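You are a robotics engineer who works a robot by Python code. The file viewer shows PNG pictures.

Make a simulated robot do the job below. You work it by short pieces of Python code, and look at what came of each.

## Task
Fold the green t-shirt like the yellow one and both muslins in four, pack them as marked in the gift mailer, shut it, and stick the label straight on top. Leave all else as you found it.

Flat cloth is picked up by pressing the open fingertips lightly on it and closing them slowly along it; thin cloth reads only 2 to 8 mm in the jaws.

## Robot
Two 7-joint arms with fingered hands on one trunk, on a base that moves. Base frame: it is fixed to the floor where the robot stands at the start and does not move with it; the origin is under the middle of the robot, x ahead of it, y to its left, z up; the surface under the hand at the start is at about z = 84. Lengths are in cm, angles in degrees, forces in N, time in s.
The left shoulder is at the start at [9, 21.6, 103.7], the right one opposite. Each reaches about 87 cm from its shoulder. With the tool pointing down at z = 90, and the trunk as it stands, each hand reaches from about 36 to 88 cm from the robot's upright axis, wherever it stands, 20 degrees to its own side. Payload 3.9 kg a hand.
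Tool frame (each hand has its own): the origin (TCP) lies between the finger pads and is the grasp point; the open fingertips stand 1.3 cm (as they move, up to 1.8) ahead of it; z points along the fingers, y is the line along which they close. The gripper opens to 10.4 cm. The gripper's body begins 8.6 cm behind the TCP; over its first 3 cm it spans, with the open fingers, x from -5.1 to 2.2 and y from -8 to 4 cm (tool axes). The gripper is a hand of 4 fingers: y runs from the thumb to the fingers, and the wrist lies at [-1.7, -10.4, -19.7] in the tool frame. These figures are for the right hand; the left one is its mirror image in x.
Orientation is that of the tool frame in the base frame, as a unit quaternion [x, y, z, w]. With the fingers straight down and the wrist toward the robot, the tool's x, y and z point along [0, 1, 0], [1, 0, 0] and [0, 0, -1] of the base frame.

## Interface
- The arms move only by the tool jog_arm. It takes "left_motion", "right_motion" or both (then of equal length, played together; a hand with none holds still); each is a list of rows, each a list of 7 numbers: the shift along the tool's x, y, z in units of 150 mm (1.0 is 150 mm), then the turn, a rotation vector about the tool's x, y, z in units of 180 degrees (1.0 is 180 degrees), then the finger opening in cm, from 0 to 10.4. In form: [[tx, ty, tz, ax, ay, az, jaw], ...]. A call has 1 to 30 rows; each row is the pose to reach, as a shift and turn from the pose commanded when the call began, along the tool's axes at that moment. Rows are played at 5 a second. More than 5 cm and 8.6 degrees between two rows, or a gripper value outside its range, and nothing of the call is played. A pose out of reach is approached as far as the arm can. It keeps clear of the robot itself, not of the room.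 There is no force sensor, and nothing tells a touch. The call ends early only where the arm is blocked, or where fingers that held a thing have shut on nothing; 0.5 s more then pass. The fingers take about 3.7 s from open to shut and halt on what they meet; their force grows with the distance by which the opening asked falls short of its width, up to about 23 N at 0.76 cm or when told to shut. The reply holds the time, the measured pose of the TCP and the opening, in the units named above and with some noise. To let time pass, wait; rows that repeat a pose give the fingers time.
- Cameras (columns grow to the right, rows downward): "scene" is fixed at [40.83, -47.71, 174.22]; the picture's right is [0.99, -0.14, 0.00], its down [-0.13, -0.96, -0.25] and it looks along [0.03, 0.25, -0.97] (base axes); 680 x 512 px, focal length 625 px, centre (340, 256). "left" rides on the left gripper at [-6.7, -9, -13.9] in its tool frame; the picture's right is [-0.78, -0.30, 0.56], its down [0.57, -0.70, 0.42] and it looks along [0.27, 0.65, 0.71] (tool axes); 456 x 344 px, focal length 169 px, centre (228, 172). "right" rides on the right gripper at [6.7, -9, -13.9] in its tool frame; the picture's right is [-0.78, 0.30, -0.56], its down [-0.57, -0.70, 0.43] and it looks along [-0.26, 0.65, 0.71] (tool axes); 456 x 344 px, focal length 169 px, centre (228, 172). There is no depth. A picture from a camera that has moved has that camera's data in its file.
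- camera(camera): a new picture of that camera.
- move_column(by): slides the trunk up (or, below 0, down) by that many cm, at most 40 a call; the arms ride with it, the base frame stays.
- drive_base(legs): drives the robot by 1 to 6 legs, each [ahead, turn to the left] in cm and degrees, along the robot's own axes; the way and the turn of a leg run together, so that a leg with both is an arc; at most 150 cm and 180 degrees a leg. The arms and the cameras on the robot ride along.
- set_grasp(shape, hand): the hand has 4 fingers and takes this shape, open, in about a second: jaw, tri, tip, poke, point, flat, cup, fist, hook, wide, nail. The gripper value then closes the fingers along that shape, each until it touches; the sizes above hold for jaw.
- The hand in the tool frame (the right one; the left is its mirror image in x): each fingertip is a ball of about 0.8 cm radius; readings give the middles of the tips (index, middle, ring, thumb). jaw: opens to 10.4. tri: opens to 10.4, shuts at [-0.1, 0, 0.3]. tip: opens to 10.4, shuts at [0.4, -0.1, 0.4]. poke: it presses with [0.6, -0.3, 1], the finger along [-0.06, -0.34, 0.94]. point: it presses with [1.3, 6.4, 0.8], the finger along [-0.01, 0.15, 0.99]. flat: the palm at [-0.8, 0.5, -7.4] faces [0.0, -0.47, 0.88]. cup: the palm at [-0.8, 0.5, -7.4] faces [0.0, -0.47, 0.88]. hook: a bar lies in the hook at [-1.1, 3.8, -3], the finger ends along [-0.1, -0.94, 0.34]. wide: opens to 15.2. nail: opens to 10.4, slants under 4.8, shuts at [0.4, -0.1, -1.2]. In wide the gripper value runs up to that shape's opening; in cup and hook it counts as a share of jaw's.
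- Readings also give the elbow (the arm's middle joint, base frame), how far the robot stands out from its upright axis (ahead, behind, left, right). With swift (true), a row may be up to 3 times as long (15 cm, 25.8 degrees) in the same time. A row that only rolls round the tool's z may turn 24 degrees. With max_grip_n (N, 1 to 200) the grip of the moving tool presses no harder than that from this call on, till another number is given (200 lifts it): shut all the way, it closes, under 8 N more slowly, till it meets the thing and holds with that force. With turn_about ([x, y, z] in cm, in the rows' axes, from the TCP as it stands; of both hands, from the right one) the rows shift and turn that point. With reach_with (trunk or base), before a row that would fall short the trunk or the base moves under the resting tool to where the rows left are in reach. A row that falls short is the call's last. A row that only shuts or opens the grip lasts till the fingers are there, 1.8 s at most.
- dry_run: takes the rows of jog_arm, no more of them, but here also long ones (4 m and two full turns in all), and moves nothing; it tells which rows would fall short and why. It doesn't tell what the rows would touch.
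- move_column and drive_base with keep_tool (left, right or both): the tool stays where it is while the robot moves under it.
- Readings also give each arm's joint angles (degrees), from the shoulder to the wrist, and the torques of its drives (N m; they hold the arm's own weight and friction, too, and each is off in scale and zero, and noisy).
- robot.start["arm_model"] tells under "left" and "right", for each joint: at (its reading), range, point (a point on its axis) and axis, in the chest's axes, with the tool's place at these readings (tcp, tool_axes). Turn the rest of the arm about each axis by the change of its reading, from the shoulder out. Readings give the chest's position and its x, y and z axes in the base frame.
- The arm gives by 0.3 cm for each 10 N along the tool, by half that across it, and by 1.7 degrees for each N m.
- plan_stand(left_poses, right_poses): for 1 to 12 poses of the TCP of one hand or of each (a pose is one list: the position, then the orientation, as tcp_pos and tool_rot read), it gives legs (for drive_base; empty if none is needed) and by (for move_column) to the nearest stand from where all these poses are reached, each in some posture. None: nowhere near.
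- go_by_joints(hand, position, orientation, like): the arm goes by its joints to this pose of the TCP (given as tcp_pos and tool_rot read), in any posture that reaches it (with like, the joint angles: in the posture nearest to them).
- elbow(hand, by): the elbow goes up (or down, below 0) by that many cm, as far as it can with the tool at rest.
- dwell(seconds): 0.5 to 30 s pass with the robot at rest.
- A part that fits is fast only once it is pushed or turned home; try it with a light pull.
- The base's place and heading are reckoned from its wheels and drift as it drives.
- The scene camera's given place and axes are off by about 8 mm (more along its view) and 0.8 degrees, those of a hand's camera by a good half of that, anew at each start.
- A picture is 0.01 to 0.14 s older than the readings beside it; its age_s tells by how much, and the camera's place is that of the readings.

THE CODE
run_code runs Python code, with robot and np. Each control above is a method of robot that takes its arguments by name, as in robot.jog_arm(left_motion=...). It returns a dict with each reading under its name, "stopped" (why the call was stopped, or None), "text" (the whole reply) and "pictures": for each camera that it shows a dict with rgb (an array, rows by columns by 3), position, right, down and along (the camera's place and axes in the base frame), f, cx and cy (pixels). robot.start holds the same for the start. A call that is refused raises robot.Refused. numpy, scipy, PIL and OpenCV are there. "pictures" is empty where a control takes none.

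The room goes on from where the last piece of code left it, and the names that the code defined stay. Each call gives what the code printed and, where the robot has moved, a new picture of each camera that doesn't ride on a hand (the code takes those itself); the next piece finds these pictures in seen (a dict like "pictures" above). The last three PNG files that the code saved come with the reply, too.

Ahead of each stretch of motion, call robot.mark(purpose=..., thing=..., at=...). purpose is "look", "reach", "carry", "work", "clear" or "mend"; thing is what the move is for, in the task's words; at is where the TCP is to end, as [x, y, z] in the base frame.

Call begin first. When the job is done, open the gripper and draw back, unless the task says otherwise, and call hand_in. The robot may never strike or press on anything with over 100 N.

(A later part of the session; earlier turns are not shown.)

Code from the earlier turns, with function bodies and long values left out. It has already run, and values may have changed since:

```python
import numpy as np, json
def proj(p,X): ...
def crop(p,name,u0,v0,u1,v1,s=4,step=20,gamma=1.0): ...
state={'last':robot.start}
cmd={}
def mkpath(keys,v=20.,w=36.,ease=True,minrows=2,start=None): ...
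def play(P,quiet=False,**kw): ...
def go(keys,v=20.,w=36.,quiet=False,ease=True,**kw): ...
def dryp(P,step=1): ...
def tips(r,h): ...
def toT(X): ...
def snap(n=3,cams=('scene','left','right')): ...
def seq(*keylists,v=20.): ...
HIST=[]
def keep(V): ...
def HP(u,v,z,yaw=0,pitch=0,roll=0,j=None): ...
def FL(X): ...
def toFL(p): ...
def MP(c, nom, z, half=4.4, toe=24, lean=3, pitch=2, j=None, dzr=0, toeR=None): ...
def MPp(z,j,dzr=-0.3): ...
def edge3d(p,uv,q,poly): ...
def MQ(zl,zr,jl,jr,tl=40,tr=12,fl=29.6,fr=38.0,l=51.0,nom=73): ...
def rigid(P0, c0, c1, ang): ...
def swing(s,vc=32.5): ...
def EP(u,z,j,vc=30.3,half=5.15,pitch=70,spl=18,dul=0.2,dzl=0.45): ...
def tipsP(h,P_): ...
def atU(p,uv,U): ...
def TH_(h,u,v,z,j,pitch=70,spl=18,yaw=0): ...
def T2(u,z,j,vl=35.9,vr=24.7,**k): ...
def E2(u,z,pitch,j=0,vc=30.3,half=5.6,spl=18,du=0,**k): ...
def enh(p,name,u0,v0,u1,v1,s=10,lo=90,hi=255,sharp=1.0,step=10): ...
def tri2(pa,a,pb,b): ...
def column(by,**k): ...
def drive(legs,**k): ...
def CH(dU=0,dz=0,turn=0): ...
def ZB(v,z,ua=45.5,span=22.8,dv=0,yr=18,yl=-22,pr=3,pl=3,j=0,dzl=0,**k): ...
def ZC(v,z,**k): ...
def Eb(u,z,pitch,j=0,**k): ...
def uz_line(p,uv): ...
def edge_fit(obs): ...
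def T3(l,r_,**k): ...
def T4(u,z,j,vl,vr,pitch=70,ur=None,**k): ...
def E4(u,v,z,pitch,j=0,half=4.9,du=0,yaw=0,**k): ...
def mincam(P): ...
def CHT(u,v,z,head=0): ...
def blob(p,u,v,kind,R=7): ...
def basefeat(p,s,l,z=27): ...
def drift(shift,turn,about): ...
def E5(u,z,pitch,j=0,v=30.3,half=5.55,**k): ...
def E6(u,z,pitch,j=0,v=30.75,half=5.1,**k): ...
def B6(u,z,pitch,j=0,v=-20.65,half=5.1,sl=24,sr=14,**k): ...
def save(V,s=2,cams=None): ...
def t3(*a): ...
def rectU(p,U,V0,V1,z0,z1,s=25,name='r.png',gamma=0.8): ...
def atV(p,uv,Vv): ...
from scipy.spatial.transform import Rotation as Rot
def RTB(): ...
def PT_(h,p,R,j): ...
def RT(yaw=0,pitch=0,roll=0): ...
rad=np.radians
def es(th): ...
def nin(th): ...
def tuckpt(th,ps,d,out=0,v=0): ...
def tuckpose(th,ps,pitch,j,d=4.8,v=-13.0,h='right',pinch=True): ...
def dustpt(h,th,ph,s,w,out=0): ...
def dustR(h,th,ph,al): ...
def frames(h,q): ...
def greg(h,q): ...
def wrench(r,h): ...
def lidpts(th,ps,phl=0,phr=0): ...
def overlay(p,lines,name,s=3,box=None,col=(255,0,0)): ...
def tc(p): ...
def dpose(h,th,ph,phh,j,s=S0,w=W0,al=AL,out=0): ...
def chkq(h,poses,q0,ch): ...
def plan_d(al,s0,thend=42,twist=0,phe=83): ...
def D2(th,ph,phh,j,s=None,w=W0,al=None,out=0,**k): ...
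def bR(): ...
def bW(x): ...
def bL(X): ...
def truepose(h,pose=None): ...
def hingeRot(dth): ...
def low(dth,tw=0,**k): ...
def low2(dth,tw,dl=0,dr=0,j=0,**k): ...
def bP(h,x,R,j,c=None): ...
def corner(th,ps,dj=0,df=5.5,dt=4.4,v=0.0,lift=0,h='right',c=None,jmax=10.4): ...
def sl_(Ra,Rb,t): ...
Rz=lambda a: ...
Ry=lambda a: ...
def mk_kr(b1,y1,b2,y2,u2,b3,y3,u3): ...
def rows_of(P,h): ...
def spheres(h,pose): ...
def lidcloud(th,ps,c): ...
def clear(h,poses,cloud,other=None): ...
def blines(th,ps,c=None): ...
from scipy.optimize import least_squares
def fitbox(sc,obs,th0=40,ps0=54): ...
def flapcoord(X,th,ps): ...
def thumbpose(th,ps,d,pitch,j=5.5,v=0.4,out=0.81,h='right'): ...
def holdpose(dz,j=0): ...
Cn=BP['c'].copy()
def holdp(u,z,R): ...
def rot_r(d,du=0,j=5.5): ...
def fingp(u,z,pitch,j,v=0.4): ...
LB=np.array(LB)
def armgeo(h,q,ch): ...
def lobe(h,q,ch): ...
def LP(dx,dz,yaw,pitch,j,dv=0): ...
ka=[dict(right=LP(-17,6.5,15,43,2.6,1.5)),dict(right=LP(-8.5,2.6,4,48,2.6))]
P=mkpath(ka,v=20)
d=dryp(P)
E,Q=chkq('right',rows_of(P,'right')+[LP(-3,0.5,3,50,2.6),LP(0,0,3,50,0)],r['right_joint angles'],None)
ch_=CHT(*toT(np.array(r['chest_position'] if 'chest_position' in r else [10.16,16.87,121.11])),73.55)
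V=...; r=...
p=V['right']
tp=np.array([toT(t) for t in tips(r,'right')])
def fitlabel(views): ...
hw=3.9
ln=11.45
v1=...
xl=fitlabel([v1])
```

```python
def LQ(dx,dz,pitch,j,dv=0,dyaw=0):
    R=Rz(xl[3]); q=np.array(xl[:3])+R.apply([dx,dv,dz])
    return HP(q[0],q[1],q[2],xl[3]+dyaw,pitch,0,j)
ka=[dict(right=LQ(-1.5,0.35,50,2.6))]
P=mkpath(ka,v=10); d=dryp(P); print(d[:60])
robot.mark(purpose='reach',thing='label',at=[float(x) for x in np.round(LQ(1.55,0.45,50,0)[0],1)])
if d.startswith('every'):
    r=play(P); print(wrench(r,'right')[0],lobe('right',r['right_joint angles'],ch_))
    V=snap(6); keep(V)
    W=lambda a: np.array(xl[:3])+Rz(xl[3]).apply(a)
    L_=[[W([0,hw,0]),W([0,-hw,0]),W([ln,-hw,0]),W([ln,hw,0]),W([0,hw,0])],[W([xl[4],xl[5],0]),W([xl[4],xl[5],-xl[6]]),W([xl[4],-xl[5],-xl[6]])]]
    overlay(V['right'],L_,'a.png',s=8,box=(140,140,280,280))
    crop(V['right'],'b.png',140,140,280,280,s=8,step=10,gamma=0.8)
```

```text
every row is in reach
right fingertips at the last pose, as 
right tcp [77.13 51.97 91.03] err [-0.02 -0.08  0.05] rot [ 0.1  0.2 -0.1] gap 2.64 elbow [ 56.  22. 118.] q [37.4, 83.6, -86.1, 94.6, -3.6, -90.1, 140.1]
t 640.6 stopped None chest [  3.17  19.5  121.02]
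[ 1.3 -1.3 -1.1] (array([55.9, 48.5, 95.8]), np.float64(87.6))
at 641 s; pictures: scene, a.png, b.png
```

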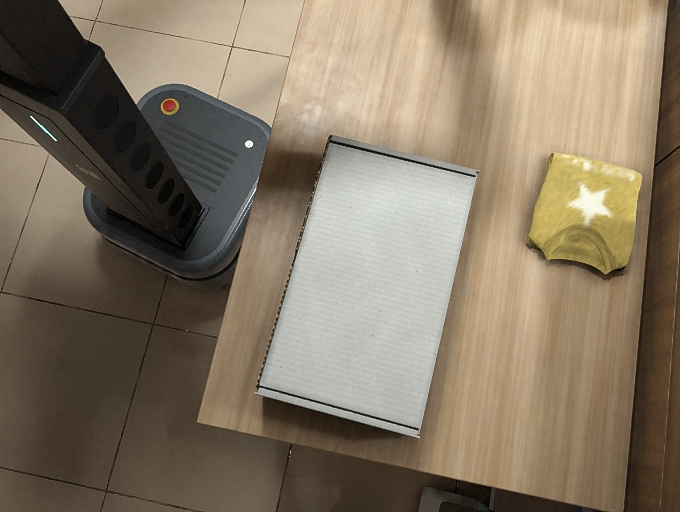

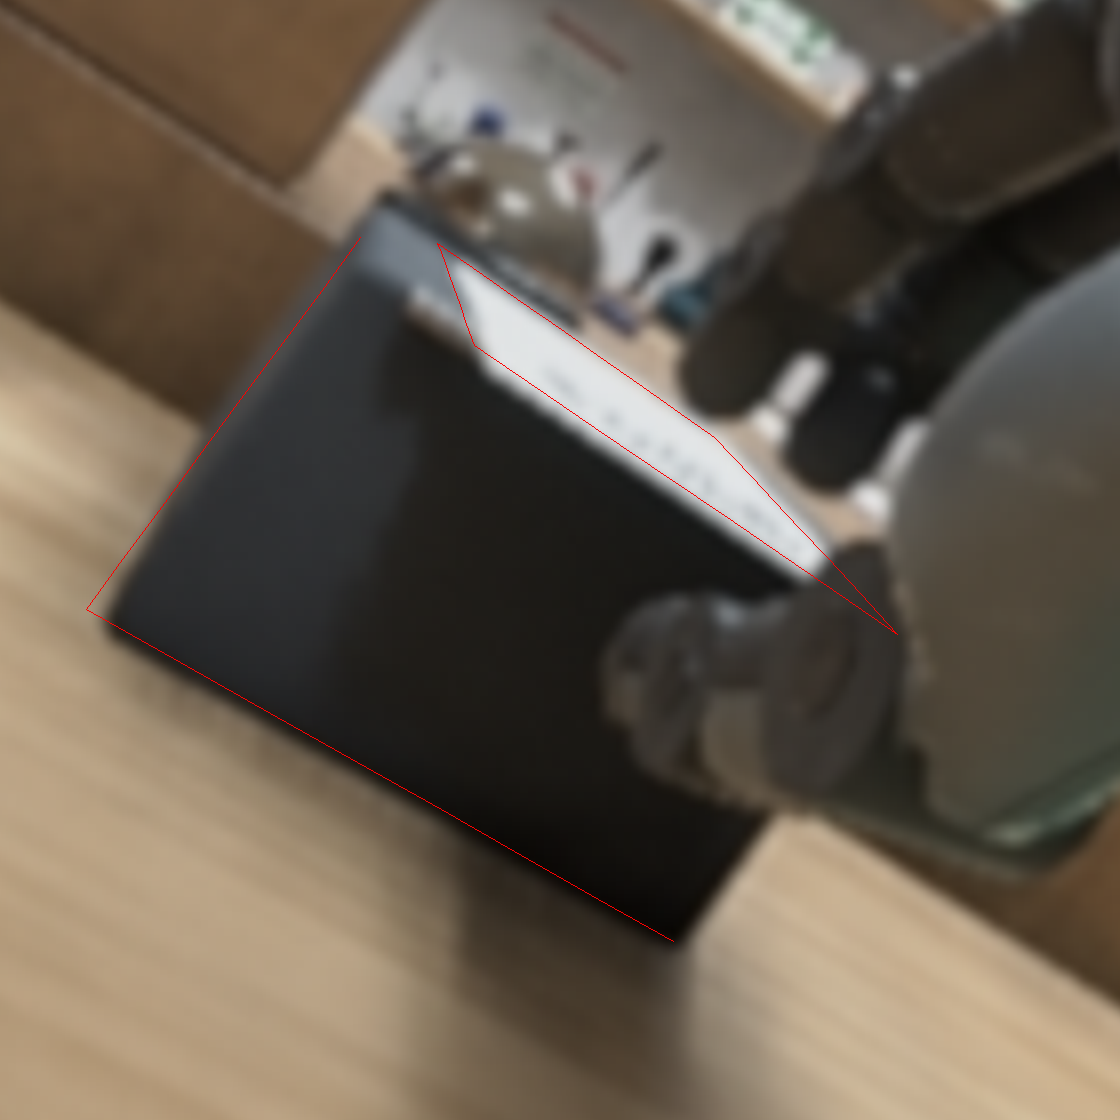

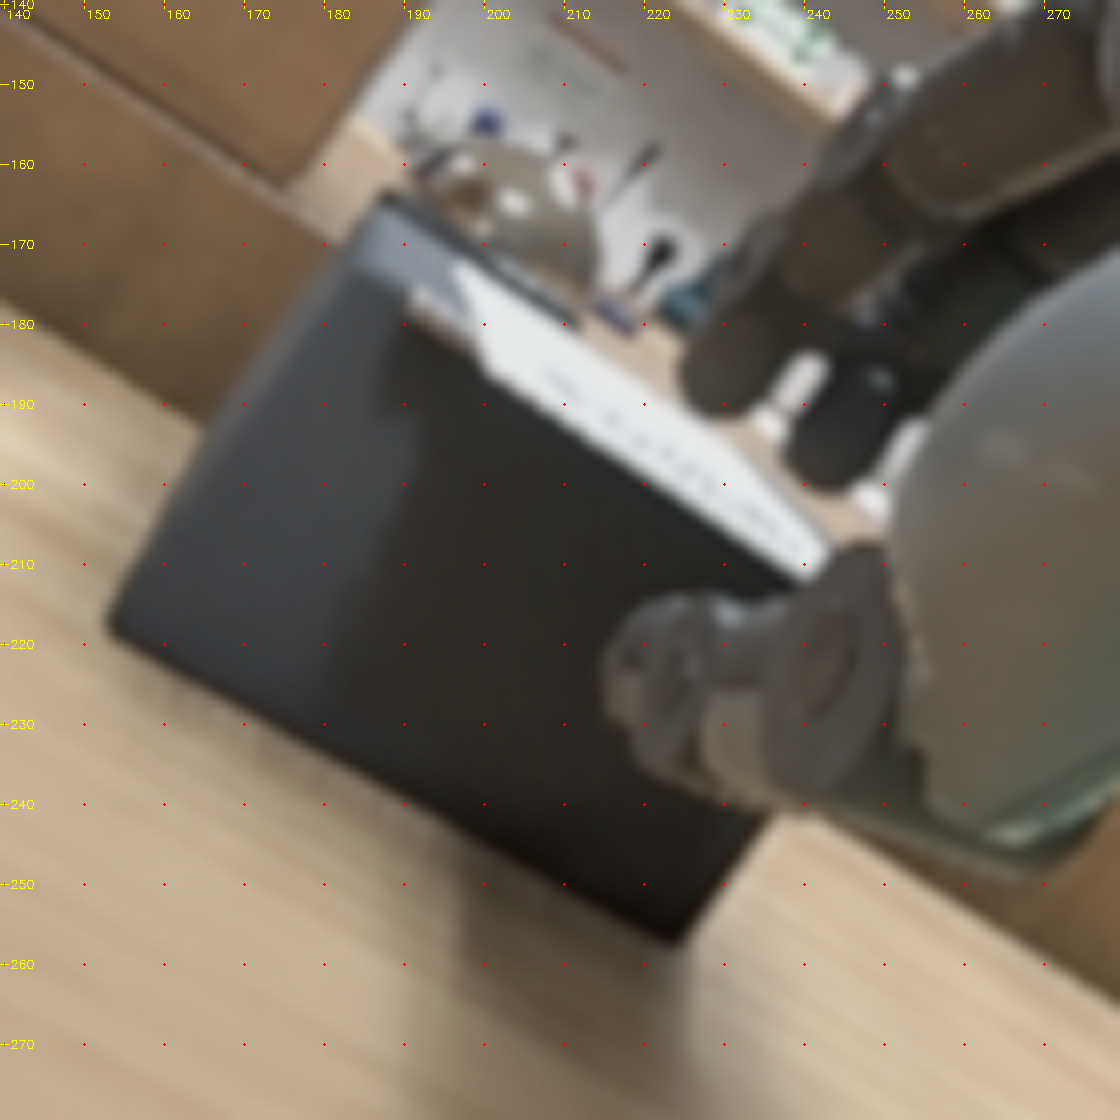

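```python
p2=V['right']
v2=(p2,[([0,hw,0],(200.3,186)),([ln,hw,0],(195.8,172)),([ln,-hw,0],(228.5,193.5)),(lambda x:[x[4],x[5],-x[6]],(152.5,218)),(lambda x:[x[4],-x[5],-x[6]],(224,258.3)),(lambda x:[x[4],x[5],-0.1],(183,172.3))],[([0,hw,0],[0,-hw,0],(239,212)),([0,hw,0],[0,-hw,0],(220,199)),([0,-hw,0],[ln,-hw,0],(242.5,207))])
xa=fitlabel([v2]); xb=fitlabel([v1,v2])
```

```text
[79.5  51.78 90.41  4.4   3.1   5.95  7.19] sd [0.38 0.07 0.05 0.43 0.2  0.08 0.09] res [ 0.3 -0.5 -0.8 -0.3  0.1  1.6 -1.1 -0.6  0.5 -0.2  1.9 -0.2  0.4  0.3
  2.2  0.6 -0.2 -0.2  0.2]
[79.38 51.89 90.45  4.06  3.11  5.9   7.16] sd [0.28 0.06 0.05 0.33 0.16 0.06 0.07] res [ 1.3  0.6  0.1  0.6 -1.1  1.2 -0.3  0.4  0.5  0.3  1.2  0.1  0.4  1.5
 -0.3 -1.2 -0.9 -0.5  0.2  1.5 -1.3 -1.   0.2 -0.4  1.7 -0.6  0.6  0.5
  2.1  0.4 -0.2 -0.3  0.1]
at 641 s; pictures: none, as the robot has not moved
```

```python
xl=np.array([79.35,51.8,90.42,4.0,3.1,5.9,7.16])
ka=[dict(right=LQ(1.45,0.2,50,2.6),t=0.8)]
kb=[dict(right=LQ(1.5,0.45,50,0),t=1.2)]
P=seq(ka,kb,v=8); d=dryp(P); print(d[:60])
if d.startswith('every'):
    r=play(P); print(wrench(r,'right')[0],r['right_fingertips'],lobe('right',r['right_joint angles'],ch_))
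    V=snap(6); keep(V)
    W=lambda a: np.array(xl[:3])+Rz(xl[3]).apply(a)
    L_=[[W([0,hw,0]),W([0,-hw,0]),W([ln,-hw,0]),W([ln,hw,0]),W([0,hw,0])],[W([xl[4],xl[5],0]),W([xl[4],xl[5],-xl[6]]),W([xl[4],-xl[5],-xl[6]])]]
    overlay(V['right'],L_,'a.png',s=8,box=(140,140,280,280))
    crop(V['right'],'b.png',140,140,280,280,s=8,step=10,gamma=0.8)
```

```text
every row is in reach
left fingertips at the last pose, as n
left tcp [  1.84  85.79 102.7 ] err [-0.06 -0.13  0.1 ] rot [-0.1  0.   0. ] gap 2.98 elbow [-37.  53. 115.] q [36.3, 71.3, -35.8, 111.0, 73.2, -41.7, 38.4]
right tcp [80.87 51.86 91.18] err [ 0.03 -0.04  0.31] rot [-0.3 -0.  -0. ] gap 0.75 elbow [ 56.  23. 118.] q [38.0, 83.1, -86.9, 87.7, -3.8, -83.9, 140.9]
t 644.9 stopped None chest [  3.1   19.49 121.21]
[ 0.3 -2.   4.9] [[0.78, 0.93, 0.29], [-1.12, 1.07, 0.35], [-2.97, 0.96, 0.0], [-0.01, -0.25, 0.0]] (array([59.6, 48.3, 95.6]), np.float64(87.5))
at 645 s; pictures: scene, a.png, b.png
```

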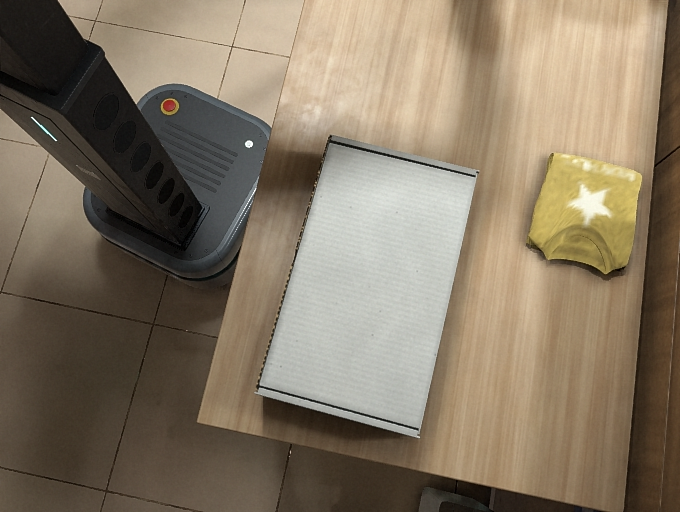

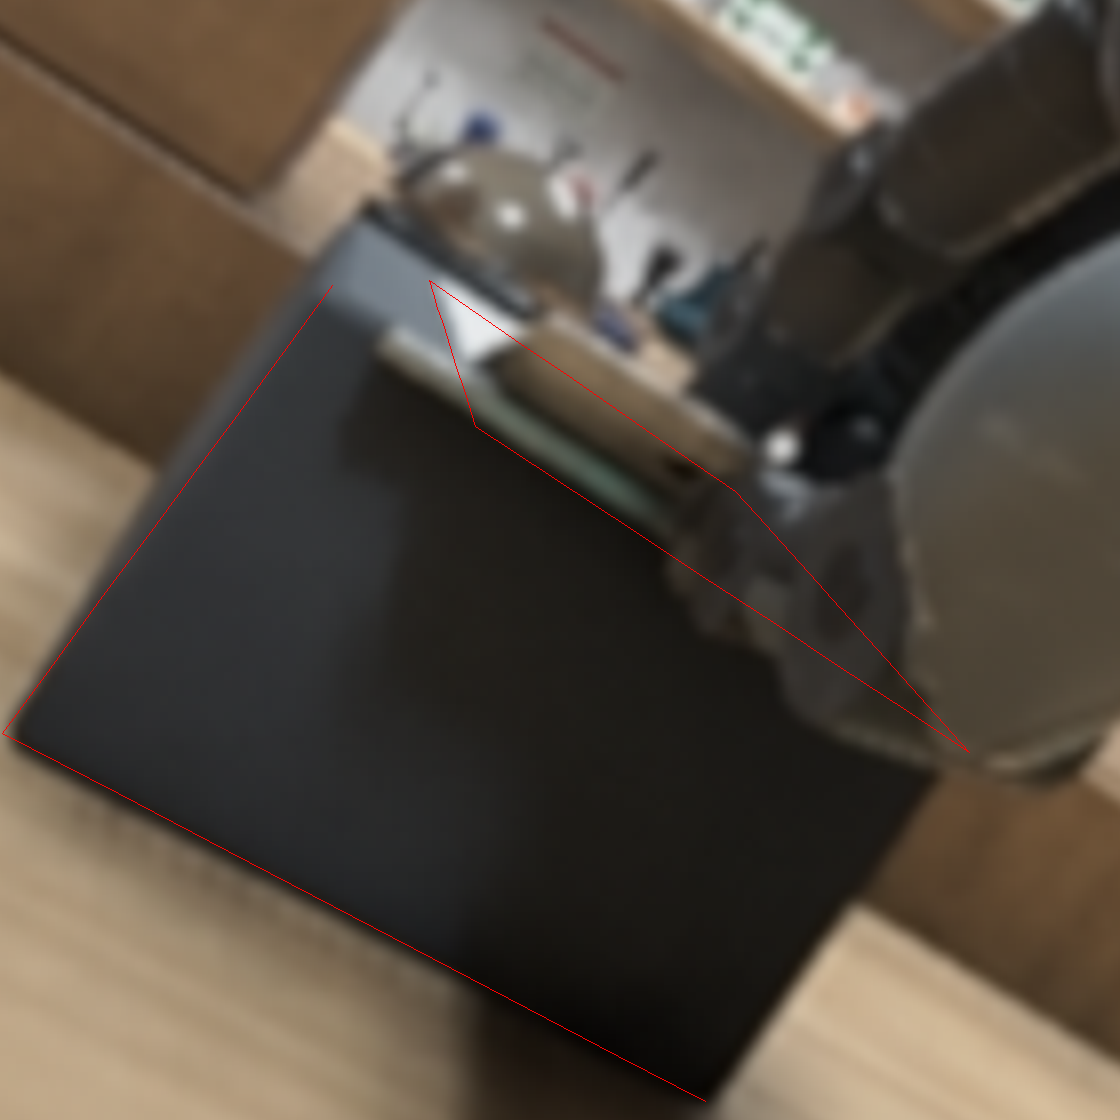

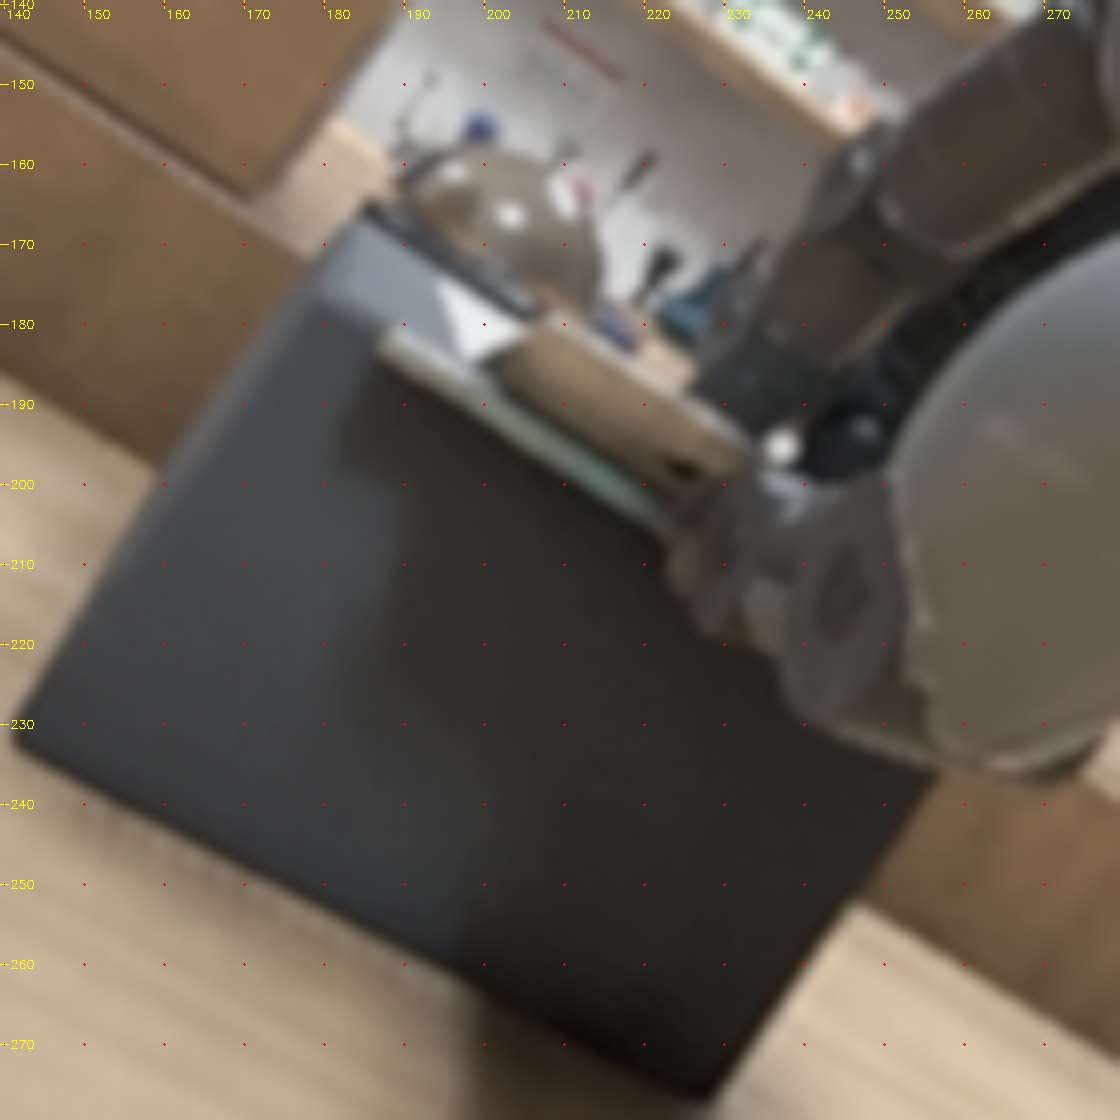

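```python
kp=[dict(right=LQ(1.5+a,0.45+b,50,0)) for a,b in [(0.3,1.0),(1.1,2.6),(2.2,4.8),(3.4,7.4),(3.2,10)]]
P=mkpath(kp,v=7); d=dryp(P); print(d[:60])
if d.startswith('every'):
    robot.mark(purpose='carry',thing='label',at=[float(x) for x in np.round(kp[-1]['right'][0],1)])
    r=play(P); print(wrench(r,'right')[0],r['right_fingertips'])
    V=snap(6); keep(V)
    L_=[[W([xl[4],xl[5],0]),W([xl[4],xl[5],-xl[6]]),W([xl[4],-xl[5],-xl[6]])]]
    overlay(V['right'],L_,'a.png',s=3)
    crop(V['right'],'b.png',130,150,290,310,s=7,step=10,gamma=0.7)
```

```text
every row is in reach
right fingertips at the last pose, as 
right tcp [ 84.03  52.07 100.83] err [-0.01 -0.06 -0.04] rot [-0.  -0.2  0. ] gap 0.58 elbow [ 56.  20. 123.] q [41.0, 94.3, -80.9, 94.0, 0.1, -78.7, 132.0]
t 647.8 stopped None chest [  3.15  19.5  121.21]
[-1.6  0.7  1. ] [[0.86, 0.96, 0.34], [-1.08, 0.93, 0.33], [-2.98, 0.59, -0.28], [-0.07, -0.2, 0.0]]
at 648 s; pictures: scene, a.png, b.png
```

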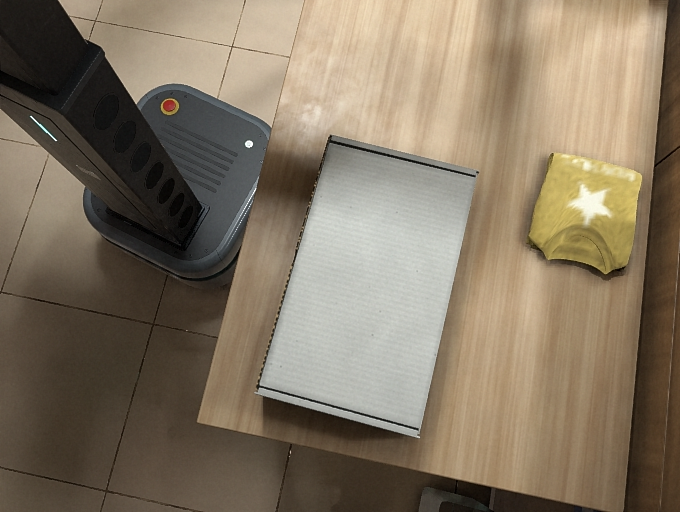

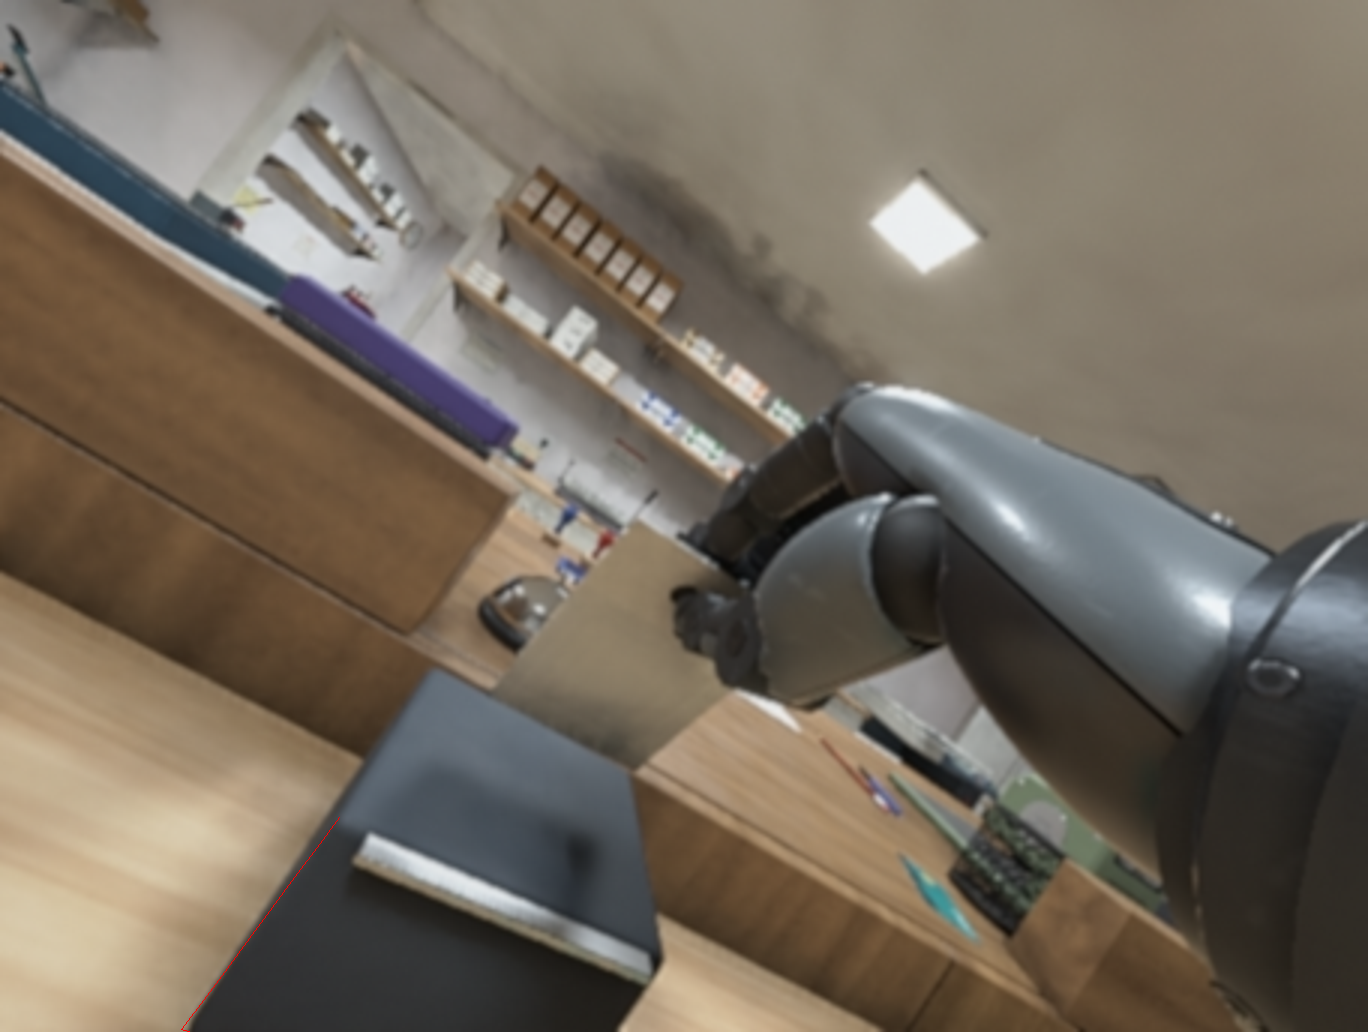

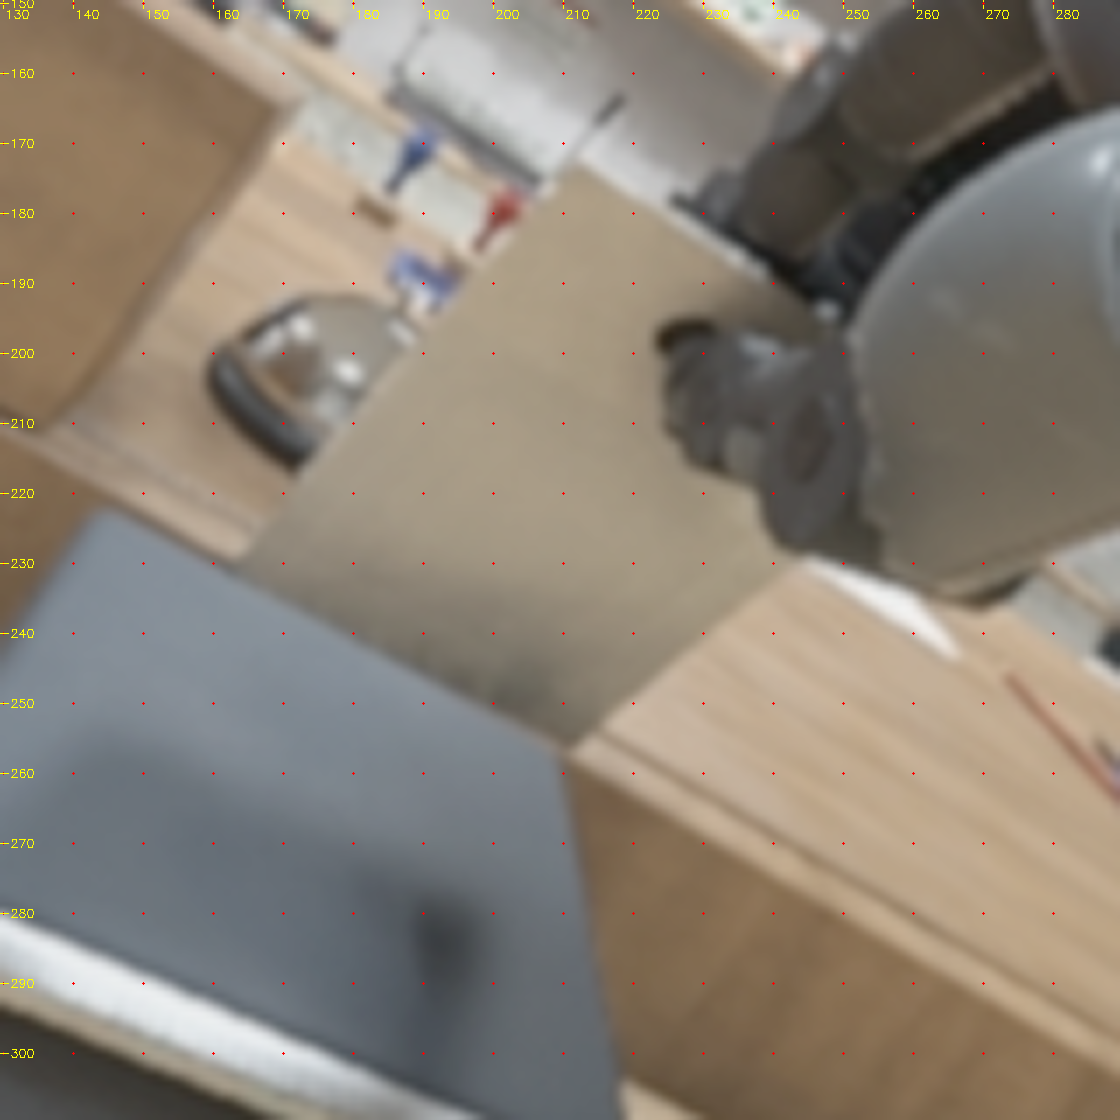

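```python
def fitheld(p,pts,edges,r,kfix=None):
    c0=np.array(toT(np.array(r['right_tcp_pos']))); Rt=RTB().inv()*Rot.from_quat(r['right_tool_rot'])
    def loc(x,s,v):
        k=x[6]  # curvature 1/cm, bends toward -y
        a=k*s
        q=np.array([v, -(1-np.cos(a))/k if abs(k)>1e-6 else 0, np.sin(a)/k if abs(k)>1e-6 else s])
        return np.array(x[:3])+Rot.from_rotvec(rad(x[3:6])).apply(q)
    def f(x):
        W=lambda s,v: c0+Rt.apply(loc(x,s,v)); out=[]
        for (s,v),q in pts: out+=list(np.array(proj(p,W(s,v)))[:2]-q)
        for a,b,q in edges:
            S=np.array([proj(p,W(*(np.array(a)*(1-t)+np.array(b)*t)))[:2] for t in np.linspace(0,1,60)]); i=min(np.argmin(np.linalg.norm(S-q,axis=1)),58)
            t=(S[i+1]-S[i]); t/=np.linalg.norm(t); out.append(t[0]*(q[1]-S[i][1])-t[1]*(q[0]-S[i][0]))
        pin=loc(x,1.9,0)
        return np.r_[out,(pin[1]-0.45)*5,x[6]*20]
    s=least_squares(f,[0,0.4,-1.7,5,0,0,0.01]); x=s.x
    print(np.round(x,2),'res',np.round(s.fun,1))
    return x,loc,c0,Rt
pts=[((0,hw),(211.5,172.5)),((ln,hw),(163.5,231)),((ln,-hw),(211.5,257))]
edges=[((0,hw),(0,-hw),(243,194)),((0,-hw),(ln,-hw),(243,230)),((0,hw),(ln,hw),(187,201)),((0,hw),(ln,hw),(199,186))]
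xh,loc,c0,Rt=fitheld(V['right'],pts,edges,r)
for s in (0,1.9,6,ln): print(s,[np.round(loc(xh,s,v),2) for v in (hw,-hw)],np.round(Rt.apply(loc(xh,s,0)),2))
e=Rt.apply(loc(xh,ln,hw)-loc(xh,ln,-hw)); print('far edge yaw',np.degrees(np.arctan2(-e[0],e[1])),'roll',np.degrees(np.arcsin(e[2]/7.8)))
```

```text
[ 0.01  1.07 -1.   15.29 -2.69  0.64  0.02] res [-0.3 -0.1 -0.6 -0.3  0.4  0.  -0.   0.3 -0.   0.4  0.4  0.4]
0 [array([ 3.91,  1.08, -0.81]), array([-3.88,  1.05, -1.19])] [-0.08  0.01  1.46]
1.9 [array([3.82, 0.55, 1.01]), array([-3.97,  0.51,  0.64])] [ 0.98 -0.01 -0.12]
6 [array([ 3.64, -0.8 ,  4.87]), array([-4.15, -0.84,  4.5 ])] [ 3.07 -0.05 -3.64]
11.45 [array([ 3.42, -3.03,  9.84]), array([-4.37, -3.07,  9.47])] [ 5.46 -0.13 -8.54]
far edge yaw 1.5765973624898169 roll -1.6535730675898819
at 648 s; pictures: none, as the robot has not moved
```

```python
kA=[dict(right=HP(77,52.5,103.5,14,50,0,0)),dict(right=HP(62,55,104.5,45,50,0,0))]
P=mkpath(kA,v=18); d=dryp(P); print(d[:100])
ch2=CHT(-1.3,15.8,121.2,1.5)
poses=[HP(53,-27,104.5,-27,50,0,0),HP(55,-13.5,102,-3,55,0,0),HP(51,-13,93.4,-3,55,0,0),HP(46,-13,94,-3,50,0,3),HP(56,-13,92,-3,15,0,0)]
E,Q=chkq('right',poses,r['right_joint angles'],ch2); print(E,Q.astype(int))
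if d.startswith('every') and E.max()<0.1:
    robot.mark(purpose='carry',thing='label',at=[float(x) for x in np.round(HP(55,-13.5,102)[0],1)])
    r=play(P)
    r=drive([[-6,-72]])
    print(r['stopped'],r['time_s']); print([l for l in r['text'].split('\n') if 'robot x' in l or 'chest pos' in l])
    for h in cmd: print(h,np.round(toT(cmd[h][0]),1),cmd[h][2])
    V=snap(4); keep(V); save(V,cams=['scene','right'])
```

```text
every row is in reach
right fingertips at the last pose, as now bent (base frame): [[77.8, 31.2, 105
[0.   0.01 0.   0.01 0.  ] [[ 37 110 -80 129 -29 -69 137]
 [ 36  97 -80 124 -52 -62 141]
 [ 28  88 -84 117 -62 -70 144]
 [ 25  96 -86 127 -62 -71 143]
 [ 55  92 -90 123   3 -41 104]]
right tcp [ 62.01  54.82 104.43] err [ 0.01 -0.18 -0.07] rot [-0.1 -0.2  0.1] gap 0.56 elbow [ 53.  13. 132.] q [32.3, 117.1, -80.2, 130.4, -33.3, -67.3, 144.7]
t 650.2 stopped None chest [  3.14  19.5  121.21]
heading 2.5500000000000007 stopped None
None 654.1
['robot x, y, heading: [5.06, 14.7, -16.8]', 'chest position: [4.75, 14.92, 121.14]']
left [ 61.1  38.5 102.7] 3.0
right [ 51.2 -28.3 104.4] 0.0
at 654 s; pictures: scene, scene.png, right.png
```

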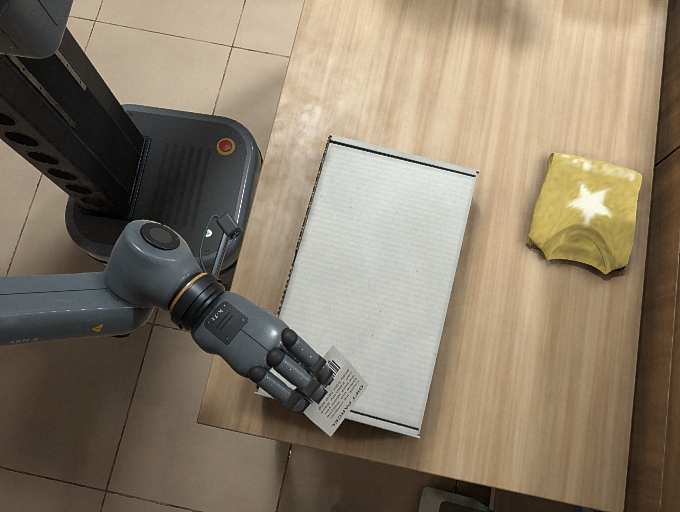

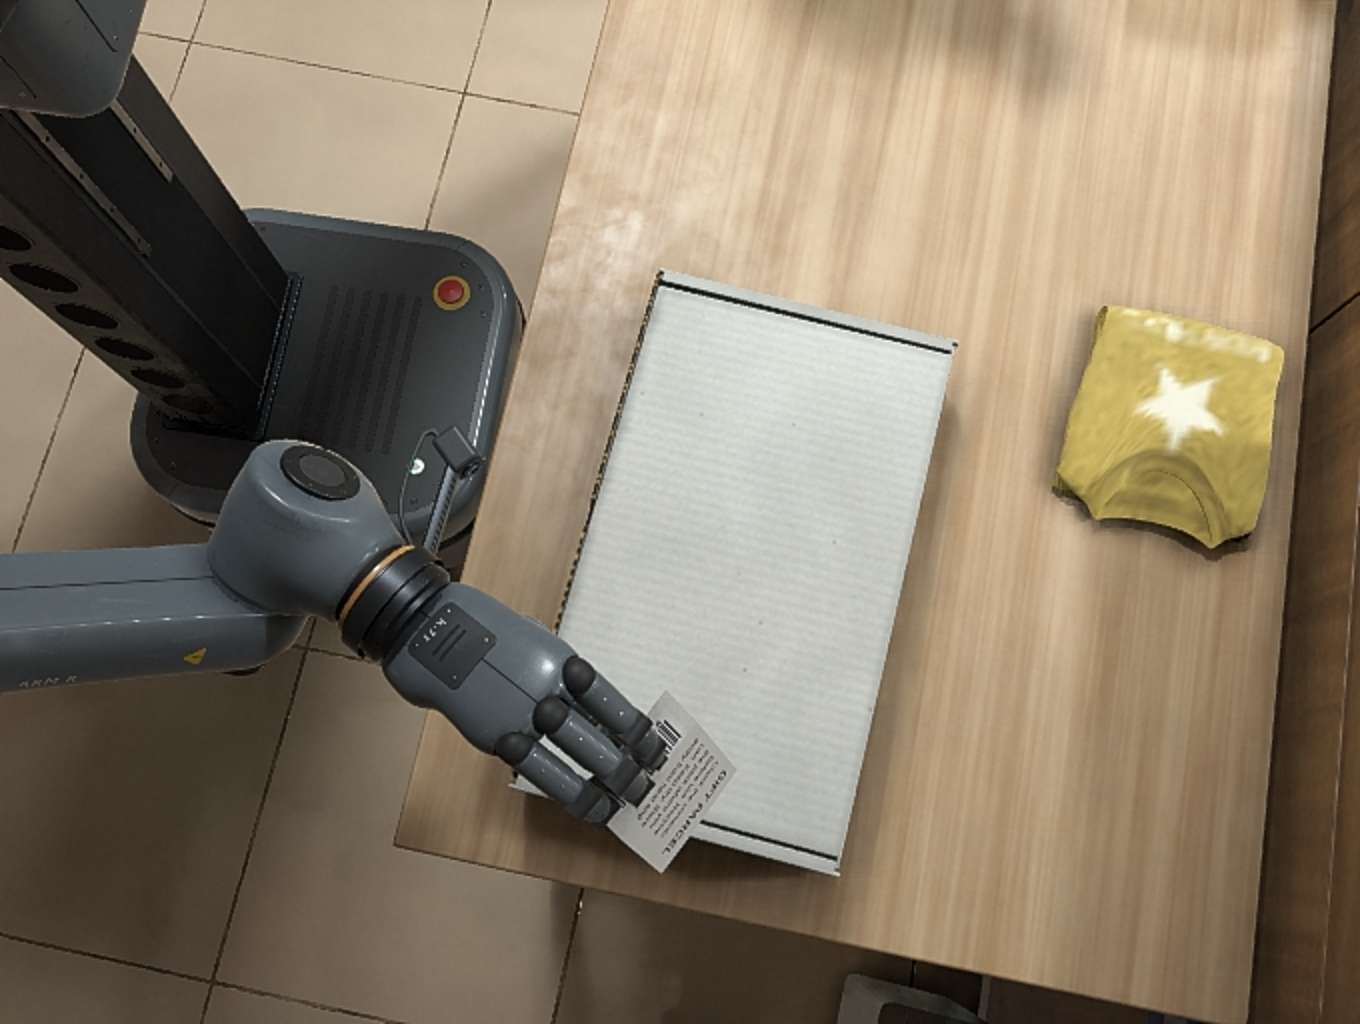

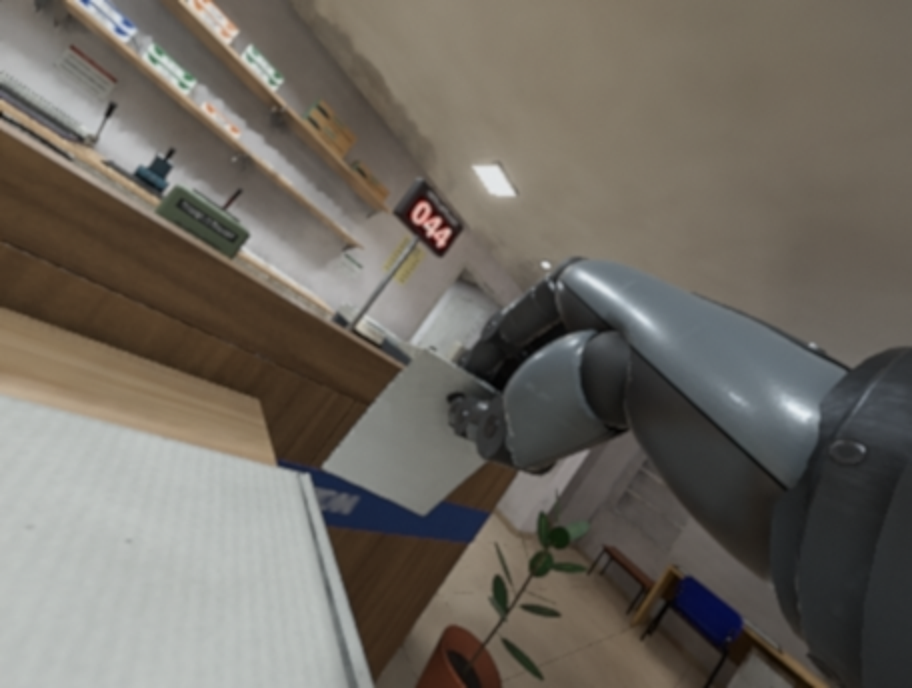

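```python
DL=np.zeros(3); DY=0.0
def lab(u,h,pitch,j=0):
    R=Rz(DY)*RT(0,pitch,0)
    return bP('right',np.array([u,0,h])+DL-R.apply([0,0.5,0.8]),R,j)
DY=2.0
kh=[dict(right=lab(-11.4,9.4,65))]
kl=[dict(right=lab(-11.5,7.2,65)),dict(right=lab(-12.9,5.0,64)),dict(right=lab(-13.8,2.95,62))]
P=seq(kh,kl,v=14); d=dryp(P); print(d[:100])
E,Q=chkq('right',rows_of(P,'right'),r['right_joint angles'],None); chn=CHT(*toT(np.array([4.75,14.92,121.14])),2.55); print(E.max(),Q[-1],lobe('right',Q[-1],chn))
print(clear('right',[kl[-1]['right']],lidcloud(0,90,Cn)))
if d.startswith('every'):
    r=go(kh,v=14)
    V=snap(6); keep(V); sc=V['scene']; save(V,cams=['right'])
    crop(sc,'a.png',320,240,450,350,s=9,step=10)
    crop(V['right'],'b.png',140,140,290,270,s=8,step=10,gamma=0.8)
```

```text
every row is in reach
left fingertips at the last pose, as now bent (base frame): [[72.5, 13.1, 103.
0.01 [ 31.  87. -90. 114. -68. -78. 148.] (array([ 28.3, -13.9,  93.8]), np.float64(86.4))
[(0.6, 2.0)]
right tcp [ 53.57 -12.54 100.24] err [ 0.02  0.06 -0.04] rot [-0.  -0.1 -0.1] gap 0.59 elbow [ 15. -34. 122.] q [34.2, 92.4, -85.0, 118.9, -64.6, -74.7, 146.5]
t 656.2 stopped None chest [ -1.24  16.03 121.14]
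at 656 s; pictures: scene, right.png, a.png, b.png
```

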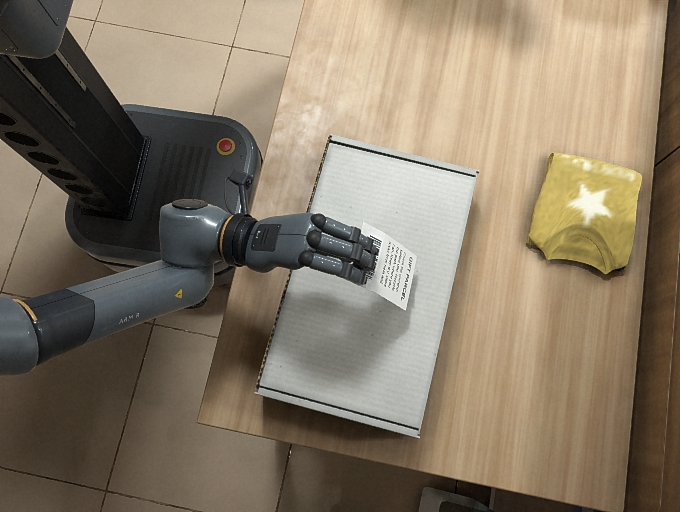

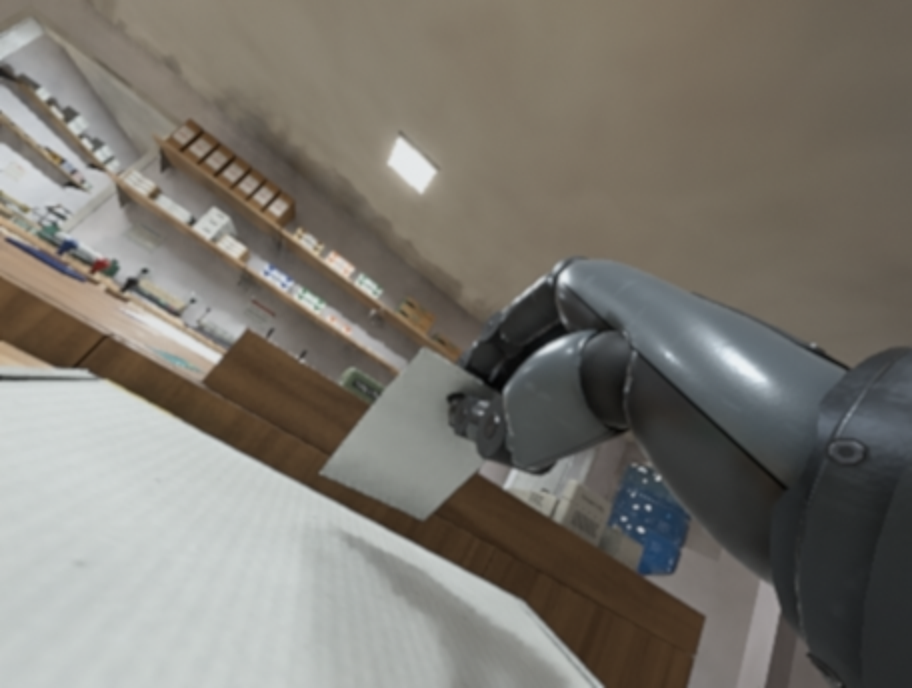

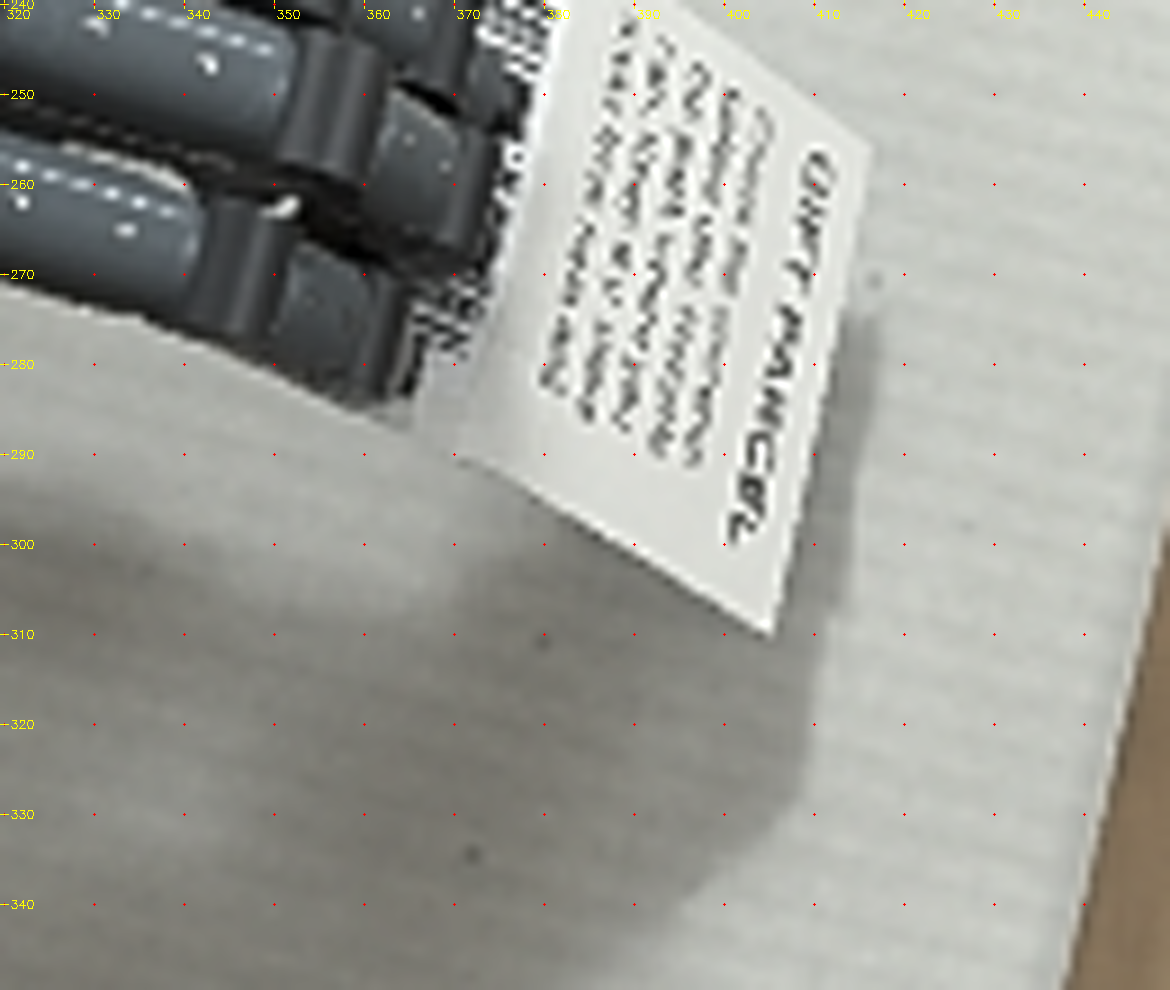

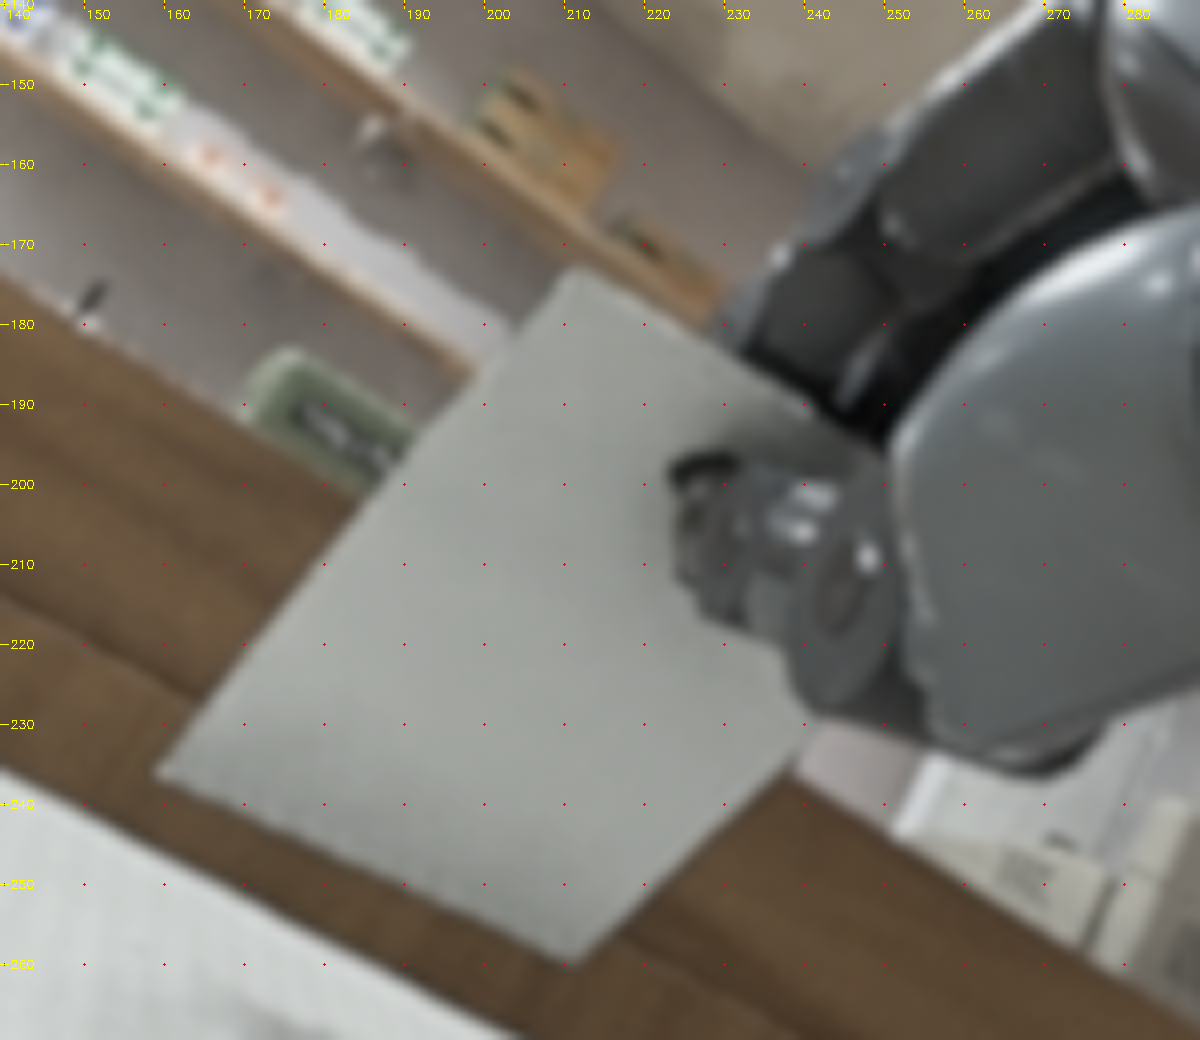

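```python
import inspect
V=snap(5); sc=V['scene']
save(V,cams=['right','scene'])
crop(sc,'c1.png',330,160,520,420,s=4,step=20)
print(state['last']['text'][:1500])
```

```text
time_s: 656.2
left_tcp_pos: [71.07, 15.0, 102.67]
left_tool_rot: [0.847, 0.479, -0.144, 0.182]
left_finger_gap: 2.98
left_shape: jaw
left_fingertips: [[-0.93, 2.27, 0.39], [1.09, 2.25, 0.39], [3.12, 2.27, 0.02], [-0.02, -2.34, 0.33]]
left_joint angles: [36.3, 71.3, -35.7, 111.1, 73.2, -41.8, 38.4]
left_joint torques: [12.6, 6.16, 7.18, 2.9, -0.85, 1.2, -0.07]
left_elbow: [38.69, 54.29, 115.39]
right_tcp_pos: [46.66, -30.49, 100.24]
right_tool_rot: [0.697, 0.475, 0.302, 0.445]
right_finger_gap: 0.59
right_shape: jaw
right_fingertips: [[0.7, 0.85, 0.27], [-1.05, 0.89, 0.31], [-2.98, 0.59, -0.28], [-0.03, -0.37, -0.03]]
right_joint angles: [34.2, 92.4, -85.0, 118.9, -64.6, -74.7, 146.5]
right_joint torques: [8.48, 8.84, 6.44, 2.78, -0.22, -0.93, -0.02]
right_elbow: [3.5, -37.6, 121.61]
right joints allow a turn about the tool's z of: [170.0, -90.0]
trunk travel left (down, up): [-66.4, 27.6]
robot x, y, heading: [5.06, 14.7, -16.8]
stands out: [70.0, 24.0, 55.0, 58.0]
chest position: [4.76, 14.95, 121.14]
chest axes: [[0.9565, -0.2917, -0.0002], [0.2917, 0.9565, 0.0], [0.0002, 0.0, 1.0]]
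at 656 s; pictures: right.png, scene.png, c1.png
```

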